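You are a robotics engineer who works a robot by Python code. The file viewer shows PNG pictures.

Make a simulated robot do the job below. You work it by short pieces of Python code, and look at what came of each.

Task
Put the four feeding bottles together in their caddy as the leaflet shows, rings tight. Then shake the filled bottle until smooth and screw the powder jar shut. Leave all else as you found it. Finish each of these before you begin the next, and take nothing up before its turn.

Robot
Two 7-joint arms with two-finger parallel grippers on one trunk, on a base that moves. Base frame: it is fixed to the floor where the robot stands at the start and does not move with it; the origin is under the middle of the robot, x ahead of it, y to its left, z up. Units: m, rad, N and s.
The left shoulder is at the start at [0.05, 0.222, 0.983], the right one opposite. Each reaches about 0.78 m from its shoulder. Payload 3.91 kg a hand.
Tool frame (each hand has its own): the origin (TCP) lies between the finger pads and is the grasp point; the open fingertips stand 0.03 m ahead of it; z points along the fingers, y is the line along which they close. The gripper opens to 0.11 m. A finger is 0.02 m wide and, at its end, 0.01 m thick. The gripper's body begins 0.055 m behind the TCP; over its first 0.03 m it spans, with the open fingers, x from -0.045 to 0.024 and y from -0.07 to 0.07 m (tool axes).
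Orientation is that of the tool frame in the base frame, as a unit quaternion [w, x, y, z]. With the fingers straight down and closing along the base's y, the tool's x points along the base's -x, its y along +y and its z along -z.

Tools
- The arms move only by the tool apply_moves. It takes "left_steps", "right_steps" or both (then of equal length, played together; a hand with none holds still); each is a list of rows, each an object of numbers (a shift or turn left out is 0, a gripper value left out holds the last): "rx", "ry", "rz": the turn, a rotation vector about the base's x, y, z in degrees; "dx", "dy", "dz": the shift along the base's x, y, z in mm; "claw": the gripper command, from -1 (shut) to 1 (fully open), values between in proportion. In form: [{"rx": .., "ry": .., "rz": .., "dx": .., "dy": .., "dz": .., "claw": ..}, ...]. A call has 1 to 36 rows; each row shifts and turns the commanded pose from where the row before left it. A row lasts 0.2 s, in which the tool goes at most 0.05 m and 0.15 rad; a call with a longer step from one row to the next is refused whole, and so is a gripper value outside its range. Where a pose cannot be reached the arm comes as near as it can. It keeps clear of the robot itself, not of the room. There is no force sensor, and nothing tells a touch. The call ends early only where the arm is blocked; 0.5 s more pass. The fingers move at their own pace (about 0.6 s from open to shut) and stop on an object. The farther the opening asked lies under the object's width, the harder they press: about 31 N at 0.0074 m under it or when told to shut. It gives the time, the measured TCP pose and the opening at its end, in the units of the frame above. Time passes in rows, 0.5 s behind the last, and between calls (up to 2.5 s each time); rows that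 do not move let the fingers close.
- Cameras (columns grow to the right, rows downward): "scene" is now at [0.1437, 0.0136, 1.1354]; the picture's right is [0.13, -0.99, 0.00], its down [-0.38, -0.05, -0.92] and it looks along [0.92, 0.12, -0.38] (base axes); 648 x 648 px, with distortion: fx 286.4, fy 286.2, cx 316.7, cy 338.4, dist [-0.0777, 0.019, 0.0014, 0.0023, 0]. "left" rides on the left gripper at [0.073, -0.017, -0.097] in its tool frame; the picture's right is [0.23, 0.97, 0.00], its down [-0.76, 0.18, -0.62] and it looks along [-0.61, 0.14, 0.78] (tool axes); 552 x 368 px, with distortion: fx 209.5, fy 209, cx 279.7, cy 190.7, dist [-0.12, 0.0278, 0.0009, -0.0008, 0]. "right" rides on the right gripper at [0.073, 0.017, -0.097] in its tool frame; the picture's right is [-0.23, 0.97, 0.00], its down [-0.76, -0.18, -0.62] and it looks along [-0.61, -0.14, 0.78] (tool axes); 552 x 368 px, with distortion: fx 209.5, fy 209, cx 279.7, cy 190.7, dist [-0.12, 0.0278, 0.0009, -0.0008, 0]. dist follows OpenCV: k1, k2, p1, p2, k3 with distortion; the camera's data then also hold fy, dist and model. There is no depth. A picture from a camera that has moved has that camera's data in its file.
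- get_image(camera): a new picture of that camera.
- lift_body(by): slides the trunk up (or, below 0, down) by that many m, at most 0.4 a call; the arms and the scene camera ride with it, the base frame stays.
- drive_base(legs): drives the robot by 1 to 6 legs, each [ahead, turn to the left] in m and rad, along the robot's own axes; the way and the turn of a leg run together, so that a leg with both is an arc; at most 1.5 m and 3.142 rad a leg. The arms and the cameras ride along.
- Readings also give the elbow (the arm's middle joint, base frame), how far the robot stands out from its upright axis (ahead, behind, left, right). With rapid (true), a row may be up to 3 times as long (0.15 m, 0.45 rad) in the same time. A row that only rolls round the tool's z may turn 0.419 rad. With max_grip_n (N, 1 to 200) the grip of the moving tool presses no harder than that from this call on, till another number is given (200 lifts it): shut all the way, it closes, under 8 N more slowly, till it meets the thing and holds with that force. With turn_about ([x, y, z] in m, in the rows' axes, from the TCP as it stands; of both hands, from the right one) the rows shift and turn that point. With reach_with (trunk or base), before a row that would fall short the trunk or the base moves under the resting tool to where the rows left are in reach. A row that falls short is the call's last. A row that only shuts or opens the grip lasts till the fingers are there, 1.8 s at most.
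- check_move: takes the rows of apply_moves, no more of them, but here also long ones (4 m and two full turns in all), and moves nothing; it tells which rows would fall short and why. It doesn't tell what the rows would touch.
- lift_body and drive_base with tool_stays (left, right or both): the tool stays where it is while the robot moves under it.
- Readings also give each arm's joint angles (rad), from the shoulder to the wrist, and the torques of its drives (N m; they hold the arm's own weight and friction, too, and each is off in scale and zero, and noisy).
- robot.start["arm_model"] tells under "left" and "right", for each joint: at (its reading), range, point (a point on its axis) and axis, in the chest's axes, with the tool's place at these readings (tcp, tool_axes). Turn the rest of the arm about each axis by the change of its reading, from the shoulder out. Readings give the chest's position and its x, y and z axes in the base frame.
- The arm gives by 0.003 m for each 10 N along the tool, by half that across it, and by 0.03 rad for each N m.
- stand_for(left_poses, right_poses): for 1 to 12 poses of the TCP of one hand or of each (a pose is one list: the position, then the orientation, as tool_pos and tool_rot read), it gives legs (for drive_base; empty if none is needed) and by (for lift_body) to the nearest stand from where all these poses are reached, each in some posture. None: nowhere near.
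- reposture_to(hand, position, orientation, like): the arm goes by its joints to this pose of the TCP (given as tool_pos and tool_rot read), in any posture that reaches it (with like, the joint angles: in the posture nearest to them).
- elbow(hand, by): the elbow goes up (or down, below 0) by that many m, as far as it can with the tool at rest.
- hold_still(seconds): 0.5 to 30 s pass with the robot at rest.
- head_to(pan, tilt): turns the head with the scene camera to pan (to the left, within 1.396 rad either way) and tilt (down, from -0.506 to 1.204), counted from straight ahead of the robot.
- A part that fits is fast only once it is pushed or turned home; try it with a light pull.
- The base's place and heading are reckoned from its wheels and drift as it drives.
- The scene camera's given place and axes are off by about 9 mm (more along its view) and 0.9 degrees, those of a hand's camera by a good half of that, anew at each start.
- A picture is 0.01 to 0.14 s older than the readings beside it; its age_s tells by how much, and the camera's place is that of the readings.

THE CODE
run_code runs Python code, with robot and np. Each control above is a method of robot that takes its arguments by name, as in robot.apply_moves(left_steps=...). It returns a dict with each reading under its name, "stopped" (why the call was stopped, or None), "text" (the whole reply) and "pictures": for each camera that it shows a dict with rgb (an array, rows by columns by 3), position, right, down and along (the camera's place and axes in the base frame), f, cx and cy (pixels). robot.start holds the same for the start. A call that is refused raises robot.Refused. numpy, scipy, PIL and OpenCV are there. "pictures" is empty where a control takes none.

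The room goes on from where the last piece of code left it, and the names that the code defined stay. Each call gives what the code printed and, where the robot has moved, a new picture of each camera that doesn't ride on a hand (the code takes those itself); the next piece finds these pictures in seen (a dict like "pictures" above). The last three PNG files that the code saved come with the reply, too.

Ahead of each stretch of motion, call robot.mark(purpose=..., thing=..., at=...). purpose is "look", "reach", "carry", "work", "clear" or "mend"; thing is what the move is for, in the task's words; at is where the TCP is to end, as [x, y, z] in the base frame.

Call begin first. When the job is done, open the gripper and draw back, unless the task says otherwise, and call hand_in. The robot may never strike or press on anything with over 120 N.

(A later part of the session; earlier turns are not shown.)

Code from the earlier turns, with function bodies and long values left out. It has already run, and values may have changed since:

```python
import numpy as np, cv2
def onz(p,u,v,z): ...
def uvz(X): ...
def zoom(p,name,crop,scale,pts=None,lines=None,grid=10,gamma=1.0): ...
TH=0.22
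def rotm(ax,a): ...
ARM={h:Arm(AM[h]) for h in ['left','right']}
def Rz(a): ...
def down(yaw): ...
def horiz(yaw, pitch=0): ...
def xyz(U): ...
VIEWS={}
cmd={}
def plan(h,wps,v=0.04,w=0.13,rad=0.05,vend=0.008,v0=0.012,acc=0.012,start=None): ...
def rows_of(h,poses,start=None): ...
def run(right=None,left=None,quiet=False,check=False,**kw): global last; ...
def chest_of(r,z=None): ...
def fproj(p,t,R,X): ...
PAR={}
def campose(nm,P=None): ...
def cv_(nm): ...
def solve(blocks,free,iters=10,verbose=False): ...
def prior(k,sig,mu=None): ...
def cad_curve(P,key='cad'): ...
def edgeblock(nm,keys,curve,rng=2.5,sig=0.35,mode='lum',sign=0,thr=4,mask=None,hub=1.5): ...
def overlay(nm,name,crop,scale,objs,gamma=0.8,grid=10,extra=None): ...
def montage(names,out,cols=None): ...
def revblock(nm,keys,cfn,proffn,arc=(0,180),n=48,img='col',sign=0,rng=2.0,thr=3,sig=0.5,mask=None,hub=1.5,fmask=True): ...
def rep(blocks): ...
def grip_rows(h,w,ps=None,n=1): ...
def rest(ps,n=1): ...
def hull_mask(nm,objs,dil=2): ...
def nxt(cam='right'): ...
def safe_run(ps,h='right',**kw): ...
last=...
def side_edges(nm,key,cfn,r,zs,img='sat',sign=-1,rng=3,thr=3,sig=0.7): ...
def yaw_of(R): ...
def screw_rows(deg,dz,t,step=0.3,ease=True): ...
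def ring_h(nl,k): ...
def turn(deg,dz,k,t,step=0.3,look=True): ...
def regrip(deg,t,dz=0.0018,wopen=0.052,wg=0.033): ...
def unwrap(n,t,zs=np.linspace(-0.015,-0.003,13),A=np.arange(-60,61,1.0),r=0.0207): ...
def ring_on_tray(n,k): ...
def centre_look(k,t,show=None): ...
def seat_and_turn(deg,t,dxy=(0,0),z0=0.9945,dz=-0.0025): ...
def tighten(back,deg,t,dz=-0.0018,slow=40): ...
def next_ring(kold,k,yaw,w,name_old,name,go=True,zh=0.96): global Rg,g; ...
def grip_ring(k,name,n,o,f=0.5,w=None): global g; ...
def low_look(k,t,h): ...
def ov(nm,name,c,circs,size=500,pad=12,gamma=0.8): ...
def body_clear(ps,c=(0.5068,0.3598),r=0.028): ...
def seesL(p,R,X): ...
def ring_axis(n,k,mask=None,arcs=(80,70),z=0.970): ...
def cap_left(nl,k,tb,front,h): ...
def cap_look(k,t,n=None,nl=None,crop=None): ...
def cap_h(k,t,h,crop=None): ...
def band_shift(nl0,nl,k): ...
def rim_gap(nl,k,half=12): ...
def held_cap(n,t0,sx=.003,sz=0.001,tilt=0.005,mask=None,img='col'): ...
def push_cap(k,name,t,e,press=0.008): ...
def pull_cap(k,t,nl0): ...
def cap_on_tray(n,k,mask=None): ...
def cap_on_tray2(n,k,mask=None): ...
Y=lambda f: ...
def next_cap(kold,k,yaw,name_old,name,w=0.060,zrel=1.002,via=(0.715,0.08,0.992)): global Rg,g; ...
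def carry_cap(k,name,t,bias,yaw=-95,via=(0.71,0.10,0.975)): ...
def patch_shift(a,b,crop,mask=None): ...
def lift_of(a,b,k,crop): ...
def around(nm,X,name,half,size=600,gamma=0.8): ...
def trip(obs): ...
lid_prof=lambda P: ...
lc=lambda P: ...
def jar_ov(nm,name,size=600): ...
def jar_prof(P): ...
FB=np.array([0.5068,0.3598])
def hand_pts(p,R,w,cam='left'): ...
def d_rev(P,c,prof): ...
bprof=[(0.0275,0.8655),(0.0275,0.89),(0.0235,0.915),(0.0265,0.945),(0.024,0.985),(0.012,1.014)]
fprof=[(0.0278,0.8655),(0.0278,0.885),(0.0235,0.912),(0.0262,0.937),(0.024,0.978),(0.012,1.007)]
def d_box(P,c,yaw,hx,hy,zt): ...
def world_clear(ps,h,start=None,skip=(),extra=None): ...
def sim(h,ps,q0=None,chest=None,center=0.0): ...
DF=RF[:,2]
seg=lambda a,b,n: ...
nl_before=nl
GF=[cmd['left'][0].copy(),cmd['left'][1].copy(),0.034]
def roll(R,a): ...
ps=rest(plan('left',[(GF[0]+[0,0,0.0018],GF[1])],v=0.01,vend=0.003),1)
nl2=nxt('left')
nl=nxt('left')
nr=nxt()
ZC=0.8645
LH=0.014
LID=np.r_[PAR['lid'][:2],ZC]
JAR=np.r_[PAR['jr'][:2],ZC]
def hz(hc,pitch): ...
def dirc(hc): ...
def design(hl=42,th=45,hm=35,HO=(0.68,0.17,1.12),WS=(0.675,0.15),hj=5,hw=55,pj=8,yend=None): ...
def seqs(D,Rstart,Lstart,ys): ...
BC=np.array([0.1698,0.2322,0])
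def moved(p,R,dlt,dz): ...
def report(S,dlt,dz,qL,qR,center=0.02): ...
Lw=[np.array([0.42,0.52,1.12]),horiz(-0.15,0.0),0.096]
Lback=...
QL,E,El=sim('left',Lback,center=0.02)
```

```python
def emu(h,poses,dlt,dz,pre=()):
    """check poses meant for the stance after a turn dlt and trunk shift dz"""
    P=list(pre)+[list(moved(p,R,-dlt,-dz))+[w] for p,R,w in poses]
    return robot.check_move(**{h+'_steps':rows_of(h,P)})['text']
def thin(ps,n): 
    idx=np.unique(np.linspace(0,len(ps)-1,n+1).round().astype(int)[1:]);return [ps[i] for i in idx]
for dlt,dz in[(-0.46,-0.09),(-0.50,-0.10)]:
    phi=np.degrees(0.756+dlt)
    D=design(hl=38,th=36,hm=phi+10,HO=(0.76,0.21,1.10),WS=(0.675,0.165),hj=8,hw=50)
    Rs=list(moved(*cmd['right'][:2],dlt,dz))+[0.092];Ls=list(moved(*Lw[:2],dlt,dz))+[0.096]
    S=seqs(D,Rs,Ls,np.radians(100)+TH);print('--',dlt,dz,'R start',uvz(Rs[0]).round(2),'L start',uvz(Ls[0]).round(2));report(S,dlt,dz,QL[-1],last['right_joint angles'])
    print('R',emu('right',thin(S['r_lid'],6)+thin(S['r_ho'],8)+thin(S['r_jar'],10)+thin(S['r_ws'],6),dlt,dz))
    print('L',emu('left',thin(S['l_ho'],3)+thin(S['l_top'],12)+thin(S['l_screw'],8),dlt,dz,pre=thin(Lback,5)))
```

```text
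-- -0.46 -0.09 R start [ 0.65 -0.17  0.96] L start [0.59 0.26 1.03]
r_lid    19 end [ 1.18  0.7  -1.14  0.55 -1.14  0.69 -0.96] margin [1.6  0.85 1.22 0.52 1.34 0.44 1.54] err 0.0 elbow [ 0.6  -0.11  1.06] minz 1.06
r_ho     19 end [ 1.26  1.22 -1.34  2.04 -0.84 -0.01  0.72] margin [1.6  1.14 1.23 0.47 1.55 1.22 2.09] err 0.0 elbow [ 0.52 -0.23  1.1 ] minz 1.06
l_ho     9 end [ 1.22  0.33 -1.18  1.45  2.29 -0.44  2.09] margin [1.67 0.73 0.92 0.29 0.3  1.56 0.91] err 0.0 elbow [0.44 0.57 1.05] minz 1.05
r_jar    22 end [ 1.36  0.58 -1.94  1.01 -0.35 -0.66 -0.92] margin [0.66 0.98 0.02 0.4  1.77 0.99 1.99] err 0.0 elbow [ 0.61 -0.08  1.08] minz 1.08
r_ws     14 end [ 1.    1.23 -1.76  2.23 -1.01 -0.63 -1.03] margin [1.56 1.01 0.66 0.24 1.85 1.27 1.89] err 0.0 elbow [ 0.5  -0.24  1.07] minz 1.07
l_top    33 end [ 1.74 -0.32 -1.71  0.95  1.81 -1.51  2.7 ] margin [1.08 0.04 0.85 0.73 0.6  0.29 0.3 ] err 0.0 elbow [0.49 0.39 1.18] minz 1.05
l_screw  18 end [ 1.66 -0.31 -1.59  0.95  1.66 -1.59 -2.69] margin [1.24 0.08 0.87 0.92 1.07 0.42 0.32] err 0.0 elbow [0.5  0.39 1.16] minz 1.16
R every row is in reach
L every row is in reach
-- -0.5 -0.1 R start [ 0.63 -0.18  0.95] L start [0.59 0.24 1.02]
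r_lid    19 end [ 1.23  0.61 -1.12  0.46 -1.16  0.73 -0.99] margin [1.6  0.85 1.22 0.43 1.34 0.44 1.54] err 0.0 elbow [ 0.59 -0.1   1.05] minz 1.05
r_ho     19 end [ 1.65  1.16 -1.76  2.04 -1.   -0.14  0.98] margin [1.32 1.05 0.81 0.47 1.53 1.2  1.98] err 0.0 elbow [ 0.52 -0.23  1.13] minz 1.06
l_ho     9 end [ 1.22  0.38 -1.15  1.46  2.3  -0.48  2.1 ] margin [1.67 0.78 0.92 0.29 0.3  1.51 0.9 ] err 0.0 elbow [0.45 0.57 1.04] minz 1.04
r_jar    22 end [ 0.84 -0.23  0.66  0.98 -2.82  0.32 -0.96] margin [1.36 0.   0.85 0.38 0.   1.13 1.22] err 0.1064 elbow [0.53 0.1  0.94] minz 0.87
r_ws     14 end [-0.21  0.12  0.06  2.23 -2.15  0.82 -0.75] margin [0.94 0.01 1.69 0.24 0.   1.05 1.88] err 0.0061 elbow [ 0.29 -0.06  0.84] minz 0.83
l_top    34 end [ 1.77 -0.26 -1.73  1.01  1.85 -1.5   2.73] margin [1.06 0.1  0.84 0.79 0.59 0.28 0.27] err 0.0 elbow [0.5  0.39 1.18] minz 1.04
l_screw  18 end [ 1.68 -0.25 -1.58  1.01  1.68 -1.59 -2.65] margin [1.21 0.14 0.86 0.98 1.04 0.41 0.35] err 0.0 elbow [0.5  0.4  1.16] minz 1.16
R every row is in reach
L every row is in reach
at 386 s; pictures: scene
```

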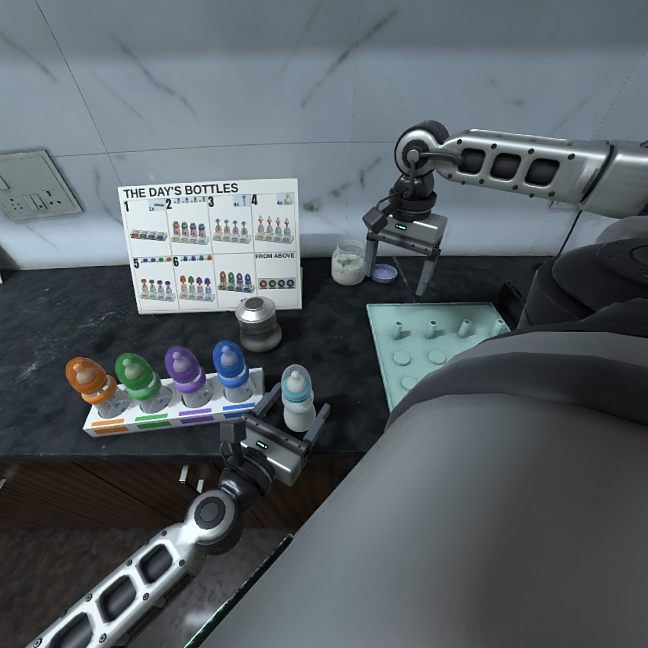

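```python
dlt,dz=-0.48,-0.08;CH=(np.r_[BC[:2],1.228+dz],Rz(0.976+dlt))
def handover(D,hl,hm,beta,rho,HO):
    Rl=D['gl'][1];m=dirc(hl);lat=np.cross([0,0,1.],m)
    Rh=Rz(np.radians(hm-hl))@rotm(lat,np.radians(beta))@rotm(m,np.radians(rho))@Rl;ch=xyz(HO);a=Rh@D['al']
    xl=np.cross(Rh[:,1],a);yl=xl if False else None
    x=Rh[:,1]*np.sign(Rh[2,1]);RL=np.stack([x,np.cross(a,x),a],1)
    D['rh']=(ch-Rh@D['tl'],Rh);D['a']=a;D['lh']=(ch+a*(LH/2-0.001-0.03),RL);return D
def stats(h,ps,q0,ch=CH):
    fine=[];prev=ps[0]
    Q,E,El=sim(h,ps,q0,ch,0.0);dq=np.abs(np.diff(np.vstack([q0,Q]),axis=0)).max();mg=np.minimum(Q-ARM[h].rng[:,0],ARM[h].rng[:,1]-Q).min(0)
    return Q[-1],f'n={len(Q)} end {Q[-1].round(2)} maxdq {dq:.2f} margin {mg.min():.2f}(j{mg.argmin()+1}) err {E.max():.4f} elbow {uvz(El[-1]).round(2)} minz {El[:,2].min():.2f}'
for beta,rho,hm in[(0,90,26),(25,90,26),(25,110,26),(0,115,26),(30,100,15)]:
    D=handover(design(hl=38,th=36,WS=(0.675,0.165),hj=10,hw=50),38,hm,beta,rho,(0.76,0.21,1.11))
    Lpre=(D['lh'][0]-0.07*D['a'],D['lh'][1]);Lw=list(moved(*Lpre,-dlt,-dz))+[0.096]
    Lback=plan('left',[(GF[0]-0.072*DF+[0,0,0.01],GF[1],0.080),(GF[0]-0.075*DF+[0.0,0.03,0.14],horiz(-0.33,0.0),0.096),tuple(Lw)],v=0.04,rad=[0.02,0.08])
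    Rs=list(moved(*cmd['right'][:2],dlt,dz))+[0.092];S=seqs(D,Rs,list(Lpre)+[0.096],np.radians(100)+TH);print('--',beta,rho,hm)
    qL,s=stats('left',Lback,np.array(last['left_joint angles']),chest_of(last));print('Lback',s)
    for kx in['l_ho','l_top','l_screw']: qL,s=stats('left',S[kx],qL);print(kx,s)
    qR=np.array(last['right_joint angles'])
    for kx in['r_lid','r_ho','r_jar','r_ws']: qR,s=stats('right',S[kx],qR);print(kx,s)
```

```text
-- 0 90 26
Lback n=15 end [ 1.32  0.6  -1.34  1.6   2.75 -0.44  1.78] maxdq 0.13 margin 0.11(j5) err 0.0000 elbow [0.18 0.67 1.17] minz 0.99
l_ho n=5 end [ 1.36  0.4  -1.38  1.45  2.73 -0.37  1.79] maxdq 0.06 margin 0.12(j5) err 0.0000 elbow [0.44 0.59 1.09] minz 1.09
l_top n=33 end [ 1.95 -0.36 -2.08  0.99  2.25 -1.28  2.62] maxdq 0.14 margin 0.04(j2) err 0.0000 elbow [0.48 0.37 1.24] minz 1.10
l_screw n=18 end [ 1.7  -0.29 -1.69  0.99  1.75 -1.51 -2.67] maxdq 0.30 margin 0.05(j2) err 0.0000 elbow [0.5  0.39 1.18] minz 1.18
r_lid n=19 end [ 1.2   0.63 -1.16  0.44 -1.07  0.7  -1.05] maxdq 0.14 margin 0.41(j4) err 0.0000 elbow [ 0.6  -0.1   1.06] minz 1.06
r_ho n=19 end [ 1.34  1.19 -1.43  2.04 -0.78 -0.05  0.67] maxdq 0.19 margin 0.48(j4) err 0.0000 elbow [ 0.52 -0.23  1.12] minz 1.07
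r_jar n=22 end [ 1.54  0.41 -2.48  0.95 -0.27 -0.69 -0.49] maxdq 0.72 margin 0.00(j3) err 0.0000 elbow [ 0.62 -0.04  1.12] minz 1.10
r_ws n=14 end [ 1.65  0.97 -2.56  2.19 -1.05 -0.96 -0.74] maxdq 0.18 margin 0.00(j3) err 0.0000 elbow [ 0.56 -0.19  1.14] minz 1.13
-- 25 90 26
Lback n=15 end [ 1.36  0.61 -1.41  1.6   2.86 -0.42  2.13] maxdq 0.13 margin 0.00(j5) err 0.0000 elbow [0.18 0.67 1.18] minz 0.99
l_ho n=5 end [ 1.39  0.4  -1.43  1.45  2.85 -0.36  2.14] maxdq 0.06 margin 0.00(j5) err 0.0000 elbow [0.44 0.59 1.1 ] minz 1.10
l_top n=36 end [ 1.93 -0.36 -2.07  0.99  2.22 -1.29  2.63] maxdq 0.14 margin 0.02(j5) err 0.0000 elbow [0.49 0.37 1.24] minz 1.10
l_screw n=18 end [ 1.69 -0.29 -1.68  0.99  1.75 -1.52 -2.67] maxdq 0.30 margin 0.05(j2) err 0.0000 elbow [0.5  0.39 1.18] minz 1.18
r_lid n=19 end [ 1.2   0.63 -1.16  0.44 -1.07  0.7  -1.05] maxdq 0.14 margin 0.41(j4) err 0.0000 elbow [ 0.6  -0.1   1.06] minz 1.06
r_ho n=20 end [ 1.63  1.15 -1.52  1.97 -1.46  0.43  1.79] maxdq 0.18 margin 0.48(j4) err 0.0000 elbow [ 0.53 -0.23  1.16] minz 1.07
r_jar n=23 end [ 1.61  0.31 -2.57  0.99 -2.86  0.72  2.81] maxdq 0.81 margin 0.00(j3) err 0.1424 elbow [ 0.62 -0.01  1.14] minz 1.06
r_ws n=14 end [-0.14  0.81 -0.38  2.19 -2.86  0.23  0.38] maxdq 1.23 margin 0.00(j3) err 0.2306 elbow [ 0.37 -0.22  0.94] minz 0.94
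-- 25 110 26
Lback n=16 end [ 1.77  0.49 -1.71  1.35  2.86 -0.75  2.37] maxdq 0.21 margin 0.00(j5) err 0.0000 elbow [0.21 0.66 1.28] minz 0.99
l_ho n=5 end [ 1.72  0.31 -1.72  1.26  2.86 -0.65  2.37] maxdq 0.05 margin 0.00(j5) err 0.0000 elbow [0.46 0.56 1.19] minz 1.19
l_top n=35 end [ 1.99 -0.39 -2.16  0.99  2.35 -1.24  2.59] maxdq 0.14 margin 0.01(j2) err 0.0000 elbow [0.48 0.36 1.25] minz 1.19
l_screw n=18 end [ 1.71 -0.29 -1.71  0.99  1.78 -1.5  -2.67] maxdq 0.30 margin 0.03(j2) err 0.0000 elbow [0.5  0.39 1.18] minz 1.18
r_lid n=19 end [ 1.2   0.63 -1.16  0.44 -1.07  0.7  -1.05] maxdq 0.14 margin 0.41(j4) err 0.0000 elbow [ 0.6  -0.1   1.06] minz 1.06
r_ho n=23 end [ 1.47  1.19 -1.48  2.07 -2.14  0.21  2.65] maxdq 0.39 margin 0.36(j7) err 0.0000 elbow [ 0.52 -0.23  1.14] minz 1.07
r_jar n=25 end [ 0.74 -0.06  0.36  0.95 -2.8   0.26 -0.63] maxdq 1.57 margin 0.00(j5) err 0.1267 elbow [0.53 0.06 0.94] minz 0.90
r_ws n=14 end [-0.21 -0.18  0.24  2.19 -2.11  1.04 -1.04] maxdq 0.18 margin 0.00(j5) err 0.0012 elbow [0.27 0.02 0.86] minz 0.85
-- 0 115 26
Lback n=16 end [ 2.01  0.48 -1.94  1.52  2.86 -0.54  2.12] maxdq 0.26 margin 0.00(j5) err 0.0000 elbow [0.2  0.65 1.34] minz 0.99
l_ho n=5 end [ 1.93  0.3  -1.93  1.39  2.86 -0.46  2.11] maxdq 0.05 margin 0.00(j5) err 0.0000 elbow [0.45 0.56 1.24] minz 1.24
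l_top n=32 end [ 2.01 -0.4  -2.2   0.99  2.4  -1.22  2.57] maxdq 0.14 margin 0.00(j2) err 0.0010 elbow [0.48 0.36 1.25] minz 1.24
l_screw n=18 end [ 1.72 -0.29 -1.72  0.99  1.8  -1.49 -2.68] maxdq 0.30 margin 0.01(j2) err 0.0000 elbow [0.5  0.39 1.19] minz 1.19
r_lid n=19 end [ 1.2   0.63 -1.16  0.44 -1.07  0.7  -1.05] maxdq 0.14 margin 0.41(j4) err 0.0000 elbow [ 0.6  -0.1   1.06] minz 1.06
r_ho n=23 end [ 0.53  0.93 -0.61  2.01 -0.13  0.03  0.01] maxdq 0.17 margin 0.48(j4) err 0.0000 elbow [ 0.49 -0.2   0.99] minz 0.99
r_jar n=25 end [ 1.29  0.56 -1.82  0.95 -0.46 -0.59 -0.93] maxdq 0.23 margin 0.44(j4) err 0.0000 elbow [ 0.6  -0.08  1.07] minz 0.99
r_ws n=14 end [ 1.17  1.16 -1.97  2.19 -1.05 -0.69 -0.95] maxdq 0.18 margin 0.28(j4) err 0.0000 elbow [ 0.51 -0.23  1.09] minz 1.08
-- 30 100 15
Lback n=16 end [ 1.53  0.42 -1.49  1.15  2.86 -0.96  2.27] maxdq 0.19 margin 0.00(j5) err 0.0000 elbow [0.23 0.65 1.22] minz 0.99
l_ho n=5 end [ 1.52  0.27 -1.5   1.1   2.85 -0.86  2.27] maxdq 0.04 margin 0.00(j5) err 0.0000 elbow [0.47 0.55 1.14] minz 1.14
l_top n=36 end [ 1.96 -0.37 -2.1   0.99  2.27 -1.27  2.61] maxdq 0.14 margin 0.02(j5) err 0.0000 elbow [0.48 0.37 1.24] minz 1.14
l_screw n=18 end [ 1.7  -0.29 -1.69  0.99  1.76 -1.51 -2.67] maxdq 0.30 margin 0.04(j2) err 0.0000 elbow [0.5  0.39 1.18] minz 1.18
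r_lid n=19 end [ 1.2   0.63 -1.16  0.44 -1.07  0.7  -1.05] maxdq 0.14 margin 0.41(j4) err 0.0000 elbow [ 0.6  -0.1   1.06] minz 1.06
r_ho n=22 end [ 1.52  1.14 -1.4   2.13 -2.19  0.55  2.72] maxdq 0.27 margin 0.28(j7) err 0.0000 elbow [ 0.53 -0.22  1.14] minz 1.07
r_jar n=24 end [ 1.61  0.31 -2.57  0.99 -2.86  0.72  2.81] maxdq 0.72 margin 0.00(j3) err 0.1246 elbow [ 0.62 -0.01  1.14] minz 1.08
r_ws n=14 end [-0.14  0.81 -0.38  2.19 -2.86  0.23  0.38] maxdq 1.23 margin 0.00(j3) err 0.2306 elbow [ 0.37 -0.22  0.94] minz 0.94
at 386 s; pictures: none, as the robot has not moved
```

```python
def fkw(h,q,ch): p,R=ARM[h].fk(q);return ch[0]+ch[1]@p,ch[1]@R
def ikw(h,p,R,q0,ch,center=0.0): return ARM[h].ik(ch[1].T@(p-ch[0]),ch[1].T@R,q0,100,center)
def jvia(h,qa,qb,ch,w,fs=(0.2,0.4,0.6,0.8)): return [fkw(h,qa+(qb-qa)*f,ch)+(w,) for f in fs]
def r_paths(D,Rstart,q0,ch,verbose=True):
    gl,Rl=D['gl'];rh,Rh=D['rh'];gj,Rj=D['gj'];gw,Rw=D['gw'];S={}
    S['r_lid']=plan('right',[(gl+[0,0,0.075]-0.02*Rl[:,2],Rl,0.094),(gl,Rl,0.094)],v=0.045,rad=0.03,start=Rstart)
    q,s=stats('right',S['r_lid'],q0,ch);print('r_lid',s)
    up=gl+[0,0,0.07]-0.02*Rl[:,2];qa,e=ikw('right',up,Rl,q,ch);qb,e=ikw('right',rh,Rh,[1.25,1.15,-1.35,2.0,-1.0,-0.3,0.8],ch);print('  q_ho',qb.round(2),e)
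    S['r_ho']=plan('right',[(up,Rl,0.07)]+jvia('right',qa,qb,ch,0.07)+[(rh,Rh,0.07)],v=0.045,rad=0.04,start=S['r_lid'][-1])
    q,s=stats('right',S['r_ho'],q,ch);print('r_ho',s)
    bk=rh-0.055*Rh[:,2];pre=gj-0.10*Rj[:,2]+[0,0,0.02];qa,e=ikw('right',bk,Rh,q,ch);qb,e2=ikw('right',pre,Rj,[1.2,0.8,-1.6,1.5,-0.6,-0.7,-0.9],ch);print('  q_pre',qb.round(2),e2)
    S['r_jar']=plan('right',[(bk,Rh,0.11)]+jvia('right',qa,qb,ch,0.11)+[(pre,Rj,0.11),(gj-0.06*Rj[:,2],Rj,0.11),(gj,Rj,0.11)],v=0.045,rad=0.03,start=S['r_ho'][-1])
    q,s=stats('right',S['r_jar'],q,ch);print('r_jar',s)
    S['r_ws']=plan('right',[(gj+[0,0,0.025]-0.01*Rj[:,2],Rj,0.086),(gw+[0,0,0.025],Rw,0.086),(gw,Rw,0.086)],v=0.04,rad=0.02,start=S['r_jar'][-1])
    q,s=stats('right',S['r_ws'],q,ch);print('r_ws',s);return S
for beta,rho,hm in[(-15,85,26),(-12,95,22)]:
    D=handover(design(hl=38,th=36,WS=(0.675,0.165),hj=12,hw=50),38,hm,beta,rho,(0.76,0.21,1.12))
    Lpre=(D['lh'][0]-0.07*D['a'],D['lh'][1]);Lw=list(moved(*Lpre,-dlt,-dz))+[0.096]
    Lback=plan('left',[(GF[0]-0.072*DF+[0,0,0.01],GF[1],0.080),(GF[0]-0.075*DF+[0.0,0.03,0.14],horiz(-0.33,0.0),0.096),tuple(Lw)],v=0.04,rad=[0.02,0.08])
    Rs=list(moved(*cmd['right'][:2],dlt,dz))+[0.092];S=seqs(D,Rs,list(Lpre)+[0.096],np.radians(100)+TH);print('--',beta,rho,hm)
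    qL,s=stats('left',Lback,np.array(last['left_joint angles']),chest_of(last));print('Lback',s)
    for kx in['l_ho','l_top','l_screw']: qL,s=stats('left',S[kx],qL);print(kx,s)
    S.update(r_paths(D,Rs,np.array(last['right_joint angles']),CH))
    ex={'jar':(JAR[:2],[(0.0475,0.8645),(0.0475,0.93),(0.035,0.945),(0.035,0.961)])}
    prev=Rs
    for kx in['r_lid','r_ho','r_jar','r_ws']: print(kx,world_clear(S[kx],'right',start=prev,extra=ex if kx!='r_ws' else None));prev=S[kx][-1]
```

```text
-- -15 85 26
Lback n=15 end [ 1.14  0.54 -1.11  1.56  2.58 -0.53  1.57] maxdq 0.14 margin 0.28(j5) err 0.0000 elbow [0.18 0.65 1.13] minz 0.99
l_ho n=5 end [ 1.21  0.35 -1.18  1.42  2.54 -0.45  1.59] maxdq 0.06 margin 0.29(j5) err 0.0000 elbow [0.44 0.57 1.05] minz 1.05
l_top n=33 end [ 1.87 -0.33 -1.97  0.99  2.1  -1.34  2.67] maxdq 0.14 margin 0.07(j2) err 0.0000 elbow [0.49 0.38 1.22] minz 1.06
l_screw n=18 end [ 1.67 -0.28 -1.65  0.99  1.71 -1.53 -2.67] maxdq 0.30 margin 0.08(j2) err 0.0000 elbow [0.5  0.39 1.18] minz 1.18
r_lid n=19 end [ 1.2   0.63 -1.16  0.44 -1.07  0.7  -1.05] maxdq 0.14 margin 0.41(j4) err 0.0000 elbow [ 0.6  -0.1   1.06] minz 1.06
  q_ho [ 1.09  1.15 -1.21  2.01 -1.7  -0.16  1.27] 2.3789574433767707e-06
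r_ho n=18 end [ 0.73  1.05 -0.77  2.01 -1.01  0.05  0.46] maxdq 0.22 margin 0.49(j4) err 0.0000 elbow [ 0.51 -0.22  1.04] minz 1.04
  q_pre [ 1.26  0.91 -1.71  1.61 -0.38 -0.82 -1.19] 1.2254349667283145e-08
r_jar n=21 end [ 1.22  0.58 -1.67  0.95 -0.54 -0.52 -0.98] maxdq 0.30 margin 0.44(j4) err 0.0000 elbow [ 0.6  -0.09  1.06] minz 1.01
r_ws n=13 end [ 1.03  1.18 -1.82  2.19 -1.04 -0.64 -1.  ] maxdq 0.18 margin 0.29(j4) err 0.0000 elbow [ 0.5  -0.24  1.08] minz 1.06
r_lid {'counter': 1, 'jar': 7, 'Q3': 28, 'Q2': 29, 'Q4': 56, 'Q1': 78}
r_ho {'counter': 5, 'jar': 14, 'Q1': 90, 'Q3': 98, 'Q2': 105, 'steel': 122}
r_jar {'Q1': 0, 'jar': 8, 'counter': 12, 'Q2': 50, 'steel': 96, 'Q3': 123}
r_ws {'Q1': -7, 'counter': 12, 'filled': 42, 'Q2': 52, 'steel': 81, 'caddy': 94}
-- -12 95 22
Lback n=16 end [ 1.46  0.59 -1.42  1.53  2.73 -0.53  1.68] maxdq 0.13 margin 0.13(j5) err 0.0000 elbow [0.18 0.67 1.2 ] minz 0.99
l_ho n=5 end [ 1.47  0.39 -1.45  1.4   2.71 -0.46  1.68] maxdq 0.06 margin 0.14(j5) err 0.0000 elbow [0.45 0.58 1.12] minz 1.12
l_top n=32 end [ 1.97 -0.38 -2.13  0.99  2.3  -1.26  2.6 ] maxdq 0.14 margin 0.03(j2) err 0.0000 elbow [0.48 0.37 1.24] minz 1.13
l_screw n=18 end [ 1.7  -0.29 -1.7   0.99  1.77 -1.5  -2.67] maxdq 0.30 margin 0.04(j2) err 0.0000 elbow [0.5  0.39 1.18] minz 1.18
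r_lid n=19 end [ 1.2   0.63 -1.16  0.44 -1.07  0.7  -1.05] maxdq 0.14 margin 0.41(j4) err 0.0000 elbow [ 0.6  -0.1   1.06] minz 1.06
  q_ho [ 1.06  1.14 -1.23  2.04 -1.37 -0.27  1.06] 4.0335528462906254e-07
r_ho n=20 end [ 0.67  1.01 -0.74  2.04 -0.88 -0.05  0.44] maxdq 0.16 margin 0.47(j4) err 0.0000 elbow [ 0.5  -0.22  1.02] minz 1.02
  q_pre [ 1.26  0.91 -1.71  1.61 -0.38 -0.82 -1.19] 1.2254349667283145e-08
r_jar n=22 end [ 1.19  0.58 -1.61  0.95 -0.55 -0.51 -1.02] maxdq 0.23 margin 0.40(j4) err 0.0000 elbow [ 0.6  -0.09  1.05] minz 1.00
r_ws n=13 end [ 0.97  1.18 -1.74  2.19 -1.04 -0.62 -1.02] maxdq 0.18 margin 0.29(j4) err 0.0000 elbow [ 0.5  -0.24  1.07] minz 1.06
r_lid {'counter': 1, 'jar': 7, 'Q3': 28, 'Q2': 29, 'Q4': 56, 'Q1': 78}
r_ho {'counter': 4, 'jar': 14, 'Q1': 85, 'Q3': 98, 'Q2': 105, 'steel': 116}
r_jar {'Q1': 0, 'jar': 8, 'counter': 12, 'Q2': 50, 'steel': 90, 'Q3': 123}
r_ws {'Q1': -7, 'counter': 12, 'filled': 42, 'Q2': 52, 'steel': 81, 'caddy': 94}
at 386 s; pictures: none, as the robot has not moved
```

```python
HOP=dict(hl=38,hm=26,beta=-15,rho=85,HO=(0.76,0.21,1.12))
D=handover(design(hl=38,th=36,WS=(0.675,0.165),hj=-4,hw=45,pj=10),**HOP)
Lpre=(D['lh'][0]-0.075*D['a'],D['lh'][1]);Lw=list(moved(*Lpre,-dlt,-dz))+[0.098]
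Lback=plan('left',[(GF[0]-0.072*DF+[0,0,0.01],GF[1],0.080),(GF[0]-0.075*DF+[0.0,0.03,0.14],horiz(-0.33,0.0),0.098),tuple(Lw)],v=0.04,rad=[0.02,0.08])
print(uvz(Lw[0]),uvz(Lpre[0]),world_clear(Lback,'left'))
robot.mark(purpose="clear",thing="filled bottle",at=[float(v) for v in Lw[0]])
r=safe_run(Lback,'left')
ns=nxt('scene')
sweepL=[list(moved(*cmd['left'][:2],a,0))+[0.098] for a in np.linspace(0,dlt-0.05,8)];sweepL.append(list(moved(*cmd['left'][:2],dlt,dz-0.01))+[0.098])
sweepR=[list(moved(*cmd['right'][:2],a,0))+[0.092] for a in np.linspace(0,dlt-0.05,8)];sweepR.append(list(moved(*cmd['right'][:2],dlt,dz-0.01))+[0.092])
print(world_clear(sweepL,'left'),world_clear(sweepR,'right'),uvz(sweepR[-1][0]),r['stands out'])
```

```text
[0.6112 0.5192 1.1917] [0.7188 0.2996 1.1117] {'caddy': 11, 'counter': 13, 'filled': 15, 'BB': 38, 'BP': 71, 'BG': 77}
t=390.0 left pos [0.4817 0.6407 1.193 ] err mm [-1.4  0.7  1.3] deg [-0.02  0.24  0.09] w 0.0979
   q [ 1.08  0.53 -1.03  1.57  2.46 -0.56  1.66] tau [14.23  0.55  5.73  2.49  0.35  0.38  0.04] elb [0.04 0.67 1.12] chest z 1.2277
{'BB': 19, 'BP': 33, 'BG': 41, 'steel': 88, 'filled': 102, 'BO': 107} {'counter': 65, 'Q4': 68, 'Q3': 68, 'Q1': 107, 'Q2': 107, 'steel': 177} [ 0.6387 -0.1764  0.96  ] [0.577, 0.293, 0.432, 0.574]
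at 390 s; pictures: scene
```

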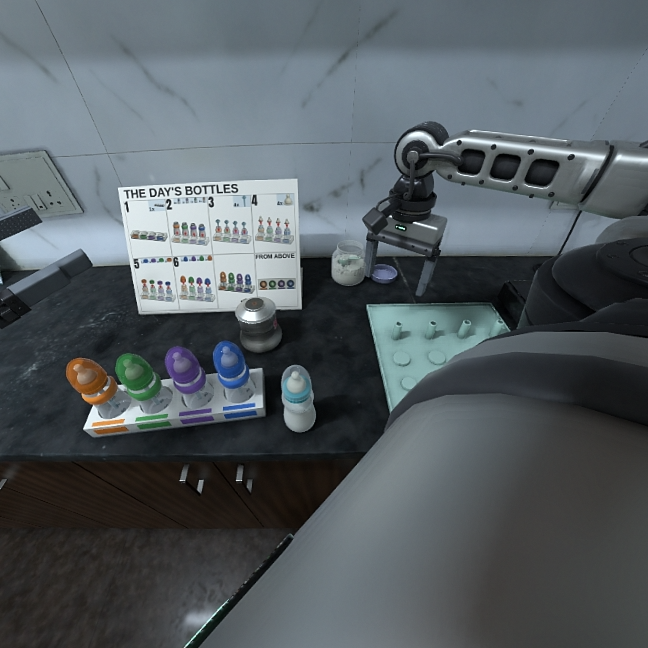

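```python
def design(hl=38,th=36,WS=(0.675,0.165),hj=-4,hw=45,pj=10,zj=0.0465,back=0.017):
    D={};Rl=hz(hl,th);tip=LID+[0,0,0.002]
    g=tip-Rl@np.array([-0.010,0,0.030]);D['gl']=(g,Rl)
    cl=LID+[0,0,LH/2];D['tl'],D['al']=Rl.T@(cl-g),Rl.T@np.array([0,0,1.])
    Rj=hz(hj,pj);D['gj']=(JAR+[0,0,zj]-back*dirc(hj),Rj);Rw=hz(hw,pj);W=xyz([WS[0],WS[1],ZC]);D['W']=W;D['gw']=(W+[0,0,zj]-back*dirc(hw),Rw)
    return D
def arm_clear(h,ps,q0,ch,rad=(0.06,0.055)):
    Q,E,El=sim(h,ps,q0,ch,0.0);out={}
    for q in Q:
        P=ch[0]+ARM[h].fk(q,True)[2]@ch[1].T
        for a,b,rr in[(P[1],P[3],rad[0]),(P[3],P[5],rad[1])]:
            X=np.linspace(a,b,12);U=X@Rz(TH)
            d={'B'+j:d_rev(X,PAR['B'+j],bprof) for j in 'OGPB'};d['filled']=d_rev(X,FB,fprof);d['counter']=np.hypot(np.maximum(0.515-U[:,0],0),np.maximum(U[:,2]-0.872,0)).min()
            d['plate']=np.sqrt(np.maximum(0.56-U[:,0],0)**2+np.maximum(U[:,1]+0.265,0)**2+np.maximum(U[:,2]-0.925,0)**2).min()
            for i in range(1,5): d[f'Q{i}']=d_rev(X,PAR[f'V{i}'],[(0.009,0.868),(0.009,0.913)])
            for kx,v in d.items(): out[kx]=min(out.get(kx,9),v-rr)
    return {kx:round(float(v)*1000) for kx,v in sorted(out.items(),key=lambda x:x[1])[:4]}
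HOP['HO']=(0.76,0.21,1.20)
D=handover(design(),**HOP)
Ls=list(moved(*cmd['left'][:2],dlt,0))+[0.098];Rs=list(moved(*cmd['right'][:2],dlt,0))+[0.092]
def lowered(h,pose):
    q=np.array(last[h+'_joint angles'])
    for z in np.linspace(0,dz,6): q,e=ikw(h,pose[0],pose[1],q,(CH[0]+[0,0,z-dz],CH[1]))
    return q
qL,qR=lowered('left',Ls),lowered('right',Rs);print(qL.round(2),qR.round(2))
S=seqs(D,Rs,Ls,np.radians(100)+TH)
for kx in['l_ho','l_top','l_screw']: ac=arm_clear('left',S[kx],qL,CH);qL,s=stats('left',S[kx],qL);print(kx,s,ac)
S.update(r_paths(D,Rs,qR,CH));prev=Rs;q=qR
for kx in['r_lid','r_ho','r_jar','r_ws']:
    print(kx,world_clear(S[kx],'right',start=prev,extra=ex if kx!='r_ws' else None),arm_clear('right',S[kx],q,CH));prev=S[kx][-1];q=sim('right',S[kx],q,CH)[0][-1]
```

```text
[ 1.29  0.55 -1.07  1.58  2.46 -0.54  1.84] [ 1.49  1.68 -1.19  1.93 -1.45  1.86 -1.47]
l_ho n=5 end [ 1.37  0.34 -1.15  1.43  2.41 -0.46  1.87] maxdq 0.06 margin 0.41(j5) err 0.0000 elbow [0.45 0.57 1.1 ] minz 1.09 {'BG': 73, 'BO': 78, 'BP': 86, 'BB': 115}
l_top n=33 end [ 1.82 -0.31 -1.88  0.99  1.99 -1.39  2.69] maxdq 0.14 margin 0.08(j2) err 0.0000 elbow [0.49 0.39 1.21] minz 1.10 {'BG': 75, 'BO': 83, 'BP': 89, 'BB': 117}
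l_screw n=18 end [ 1.66 -0.28 -1.63  0.99  1.68 -1.55 -2.66] maxdq 0.30 margin 0.09(j2) err 0.0000 elbow [0.5  0.39 1.17] minz 1.17 {'filled': 109, 'BB': 111, 'BP': 128, 'BG': 146}
r_lid n=19 end [ 1.19  0.62 -1.09  0.44 -1.14  0.71 -1.04] maxdq 0.14 margin 0.17(j6) err 0.0000 elbow [ 0.6  -0.1   1.06] minz 1.06
  q_ho [ 1.44  1.18 -1.35  2.03 -0.96 -0.06  0.73] 1.0633786192944533e-06
r_ho n=18 end [ 1.44  1.18 -1.35  2.03 -0.97 -0.06  0.74] maxdq 0.14 margin 0.48(j4) err 0.0000 elbow [ 0.52 -0.23  1.14] minz 1.07
  q_pre [ 1.26  0.71 -1.68  1.58 -0.17 -1.23 -1.31] 4.2196567300039084e-09
r_jar n=23 end [ 1.31  0.46 -1.85  0.94 -0.14 -0.86 -1.11] maxdq 0.31 margin 0.41(j4) err 0.0000 elbow [ 0.61 -0.05  1.07] minz 1.07
r_ws n=14 end [ 1.23  1.13 -2.07  2.24 -0.91 -0.83 -1.05] maxdq 0.20 margin 0.23(j4) err 0.0000 elbow [ 0.52 -0.23  1.09] minz 1.08
r_lid {'counter': 1, 'jar': 7, 'Q2': 62, 'Q3': 68, 'Q1': 98, 'Q4': 108} {'Q3': 59, 'Q2': 66, 'counter': 77, 'Q4': 90}
r_ho {'counter': 5, 'jar': 14, 'Q3': 98, 'Q2': 105, 'Q1': 117, 'Q4': 129} {'Q3': 67, 'Q2': 76, 'counter': 89, 'Q4': 93}
r_jar {'jar': 8, 'counter': 11, 'Q1': 41, 'steel': 83, 'Q2': 101, 'filled': 127} {'counter': 17, 'Q1': 21, 'Q2': 72, 'filled': 103}
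r_ws {'Q1': -6, 'counter': 11, 'filled': 41, 'Q2': 70, 'steel': 80, 'caddy': 96} {'counter': 17, 'Q1': 27, 'Q2': 76, 'plate': 112}
at 390 s; pictures: none, as the robot has not moved
```

```python
robot.mark(purpose="reach",thing="powder jar's lid",at=[float(v) for v in D['gl'][0]])
pose0=list(last['robot x, y, heading'])
r1=robot.drive_base(legs=[[0.0,dlt]]);print(r1['stopped'],r1['robot x, y, heading'],r1['t'],r1['left_tool_pos'],r1['right_tool_pos'])
assert not r1['stopped']
r2=robot.lift_body(by=dz,tool_stays='both');print(r2['stopped'],r2['chest position'],r2['t'])
r3=robot.head_to(pan=-0.30,tilt=0.65);print(r3['text'])
```

```text
None [0.1681, 0.2349, 0.516] 391.9 [0.6321, 0.4584, 1.1919] [0.6639, -0.0236, 1.0479]
None [0.1686, 0.2329, 1.1458] 393.8
t: 395.1
left_tool_pos: [0.631, 0.4563, 1.1934]
left_tool_rot: [0.232, 0.567, -0.372, 0.698]
left_width: 0.0979
left_joint angles: [1.304, 0.552, -1.082, 1.583, 2.464, -0.536, 1.855]
left_joint torques: [14.69, 0.36, 6.3, 0.91, 0.36, 0.48, 0.02]
left_elbow: [0.2577, 0.6976, 1.0859]
right_tool_pos: [0.6637, -0.0259, 1.048]
right_tool_rot: [0.0, 0.435, 0.9, 0.0]
right_width: 0.0917
right_joint angles: [1.417, 1.7, -1.119, 1.936, -1.442, 1.843, -1.471]
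right_joint torques: [8.45, 1.57, 7.08, -1.41, -0.03, 0.14, 0.13]
right_elbow: [0.4526, -0.204, 1.1568]
trunk travel left (down, up): [-0.391, 0.092]
robot x, y, heading: [0.1682, 0.2348, 0.516]
stands out: [0.577, 0.293, 0.436, 0.576]
chest position: [0.1688, 0.2329, 1.1458]
chest axes: [[0.8704, 0.4923, 0.0], [-0.4923, 0.8704, 0.0], [0.0, 0.0, 1.0]]
head pan, tilt: [-0.3, 0.649]
at 395 s; pictures: scene
```

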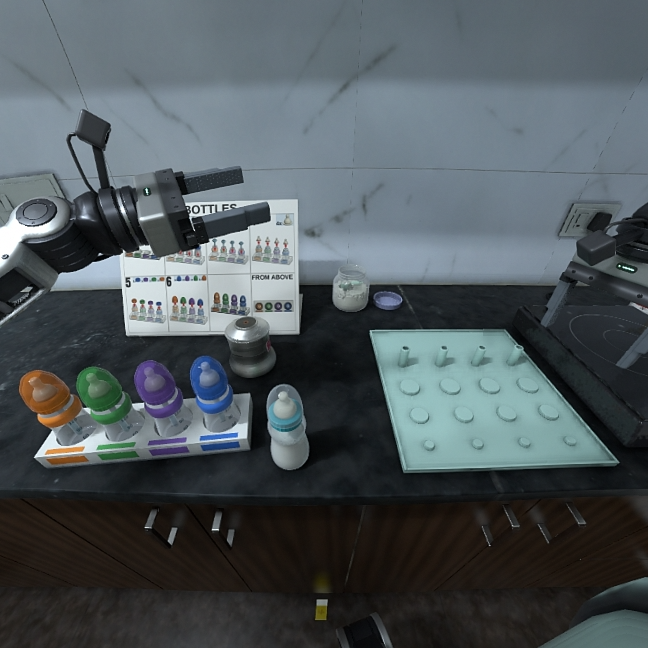

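```python
print(PAR['st_0'],'st_D' in PAR)
STANCE='F';PAR['st_F']=np.zeros(3);last=r3
ns=nxt('scene');nr=nxt();nl=nxt('left');print(ns,nr,nl,VIEWS[ns]['stance'])
X=onz(cv_(ns),321,609,0.0);print('on floor at',X,uvz(X))
zoom(VIEWS[ns],'a.png',(281,560,401,648),6,gamma=0.7)
out=[]
for nm,p in VIEWS.items():
    if p['stance']=='F': continue
    tt,R=campose(nm);Xc=(X-tt)@R
    if Xc[2]>0.05 and np.hypot(*Xc[:2])<1.4*Xc[2]:
        u=fproj(p,tt,R,X[None])[0];h,w=p['rgb'].shape[:2]
        if 5<u[0]<w-5 and 5<u[1]<(h-5 if p['cam']=='scene' else 230): out.append((nm,u.round().tolist()))
print(out[:30])
```

```text
[-0.0001 -0.0031 -0.0311] False
s208 r209 l210 F
on floor at [0.444  0.3054 0.    ] [0.5    0.2012 0.    ]
[('sA', [331.0, 571.0]), ('sB', [285.0, 532.0]), ('sC', [249.0, 380.0]), ('sD', [322.0, 538.0]), ('l0', [272.0, 76.0]), ('lB', [273.0, 71.0]), ('r0', [342.0, 46.0]), ('rB', [333.0, 45.0]), ('rD', [233.0, 24.0]), ('r1', [235.0, 25.0]), ('s1', [322.0, 540.0]), ('s2', [322.0, 540.0]), ('s3', [322.0, 539.0]), ('r5', [198.0, 45.0]), ('s5', [322.0, 540.0]), ('r6', [195.0, 45.0]), ('s6', [322.0, 540.0]), ('r8', [213.0, 40.0]), ('r9', [210.0, 40.0]), ('r11', [228.0, 34.0]), ('r12', [226.0, 34.0]), ('r14', [244.0, 29.0]), ('r15', [242.0, 28.0]), ('s17', [322.0, 539.0]), ('r18', [199.0, 44.0]), ('r19', [197.0, 44.0]), ('s20', [322.0, 540.0]), ('r21', [196.0, 44.0]), ('s23', [322.0, 540.0]), ('r24', [213.0, 40.0])]
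at 395 s; pictures: a.png
```

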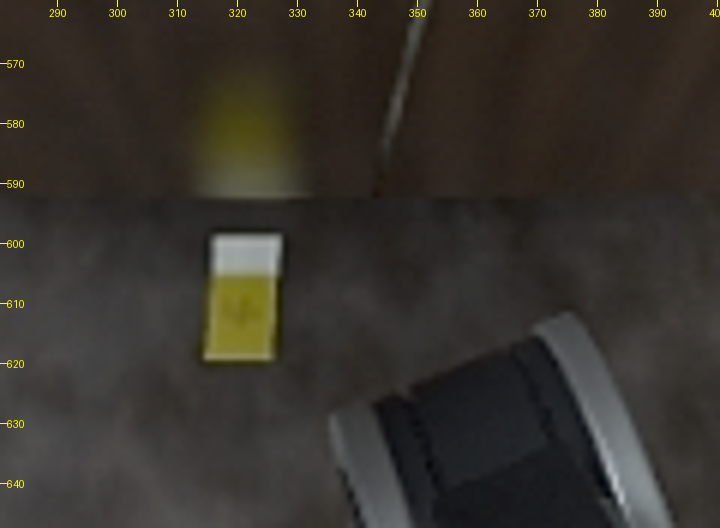

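```python
ns_=['sA','sB','l0','lB','rB','rD']
for i,nm in enumerate(ns_): around(nm,X,f'a{i}.png',0.16,500,gamma=0.6)
montage([f'a{i}.png' for i in range(6)],'r.png',3)
```

```text
at 395 s; pictures: r.png
```

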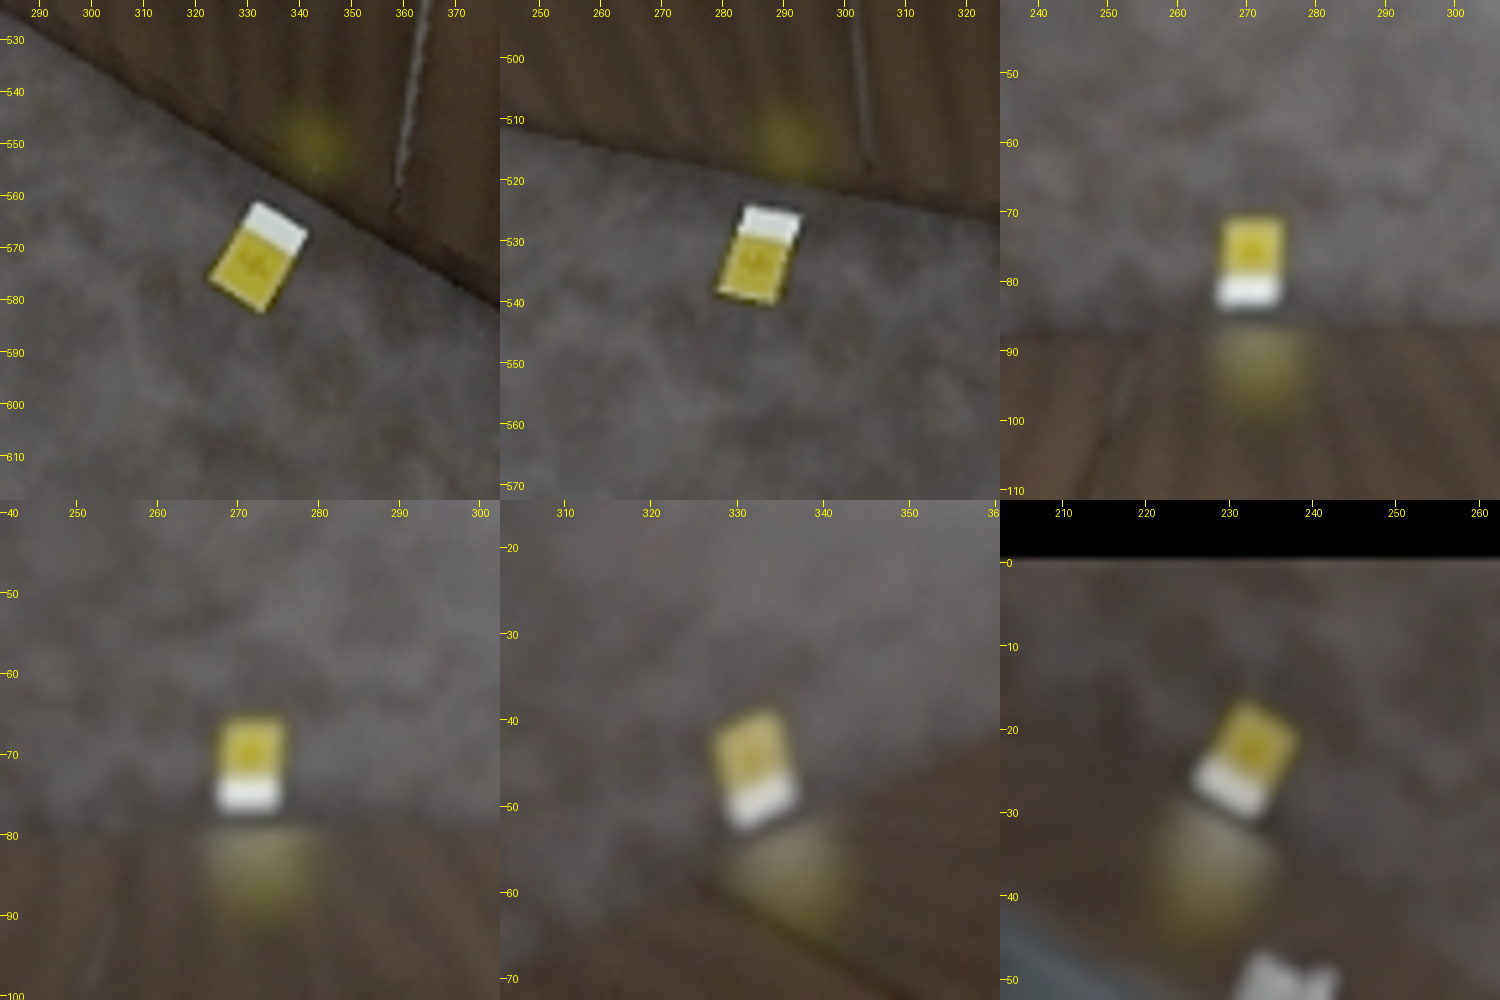

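```python
def stance_blocks(nm,rg):
    B=[]
    if nm[0]=='s':
        B.append(edgeblock(nm,[],cad_curve,rng=rg,sign=1,thr=8,sig=0.6,mask=hull_mask(nm,[(np.r_[PAR['B'+j],0.895],[(0.026,0),(0.026,0.12)]) for j in 'OGPB'])))
        B.append(revblock(nm,[],lambda P:P['lid'],lid_prof,arc=(0,180),n=48,img=[0,0,1],sign=-1,rng=rg,thr=4))
        B.append(side_edges(nm,'jr',lambda P:P['jr'],lambda P:P['sh_jar'][0],np.linspace(0.012,0.055,8),img='lum',sign=-1,rng=rg,thr=8))
        B.append(revblock(nm,[],lambda P:P['jr'],jar_prof,arc=(0,86),n=72,img='lum',sign=-1,rng=rg,thr=8))
    return B
for it,rg in enumerate([6,5,3,2,2]):
    B=stance_blocks(ns,rg);sd=solve(B+[prior('st_F',[.02,.02,.05])],['st_F'],3)
rep(B);print(PAR['st_F'],sd)
objs=[(np.r_[PAR[f'V{i}'],0.912],[(0.008,0)]) for i in range(1,5)]+[(PAR['lid'],[(0.039,0.0133)]),(PAR['jr'],[(0.047,0.007),(0.035,0.096)]),(np.r_[FB,0.8655],[(0.0275,0.004),(0.004,0.141)])]+[(np.r_[PAR['B'+j],0.97],[(0.0263,-0.021)]) for j in 'OGPB']
overlay(ns,'a.png',(20,250,560,490),3.2,objs,grid=40);overlay(nr,'b.png',(0,0,552,260),3,objs[:4],grid=40);overlay(nl,'c.png',(0,0,552,260),3,objs[:7],grid=40)
```

```text
s208 37 rms 0.36 mean -0.12 | s208 41 rms 0.44 mean 0.01 | s208 16 rms 0.19 mean -0.05 | s208 34 rms 0.35 mean 0.05 | 
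[-0.0025  0.0001 -0.0122] {'st_F': array([0.0004, 0.0006, 0.0007])}
at 395 s; pictures: a.png, b.png, c.png
```

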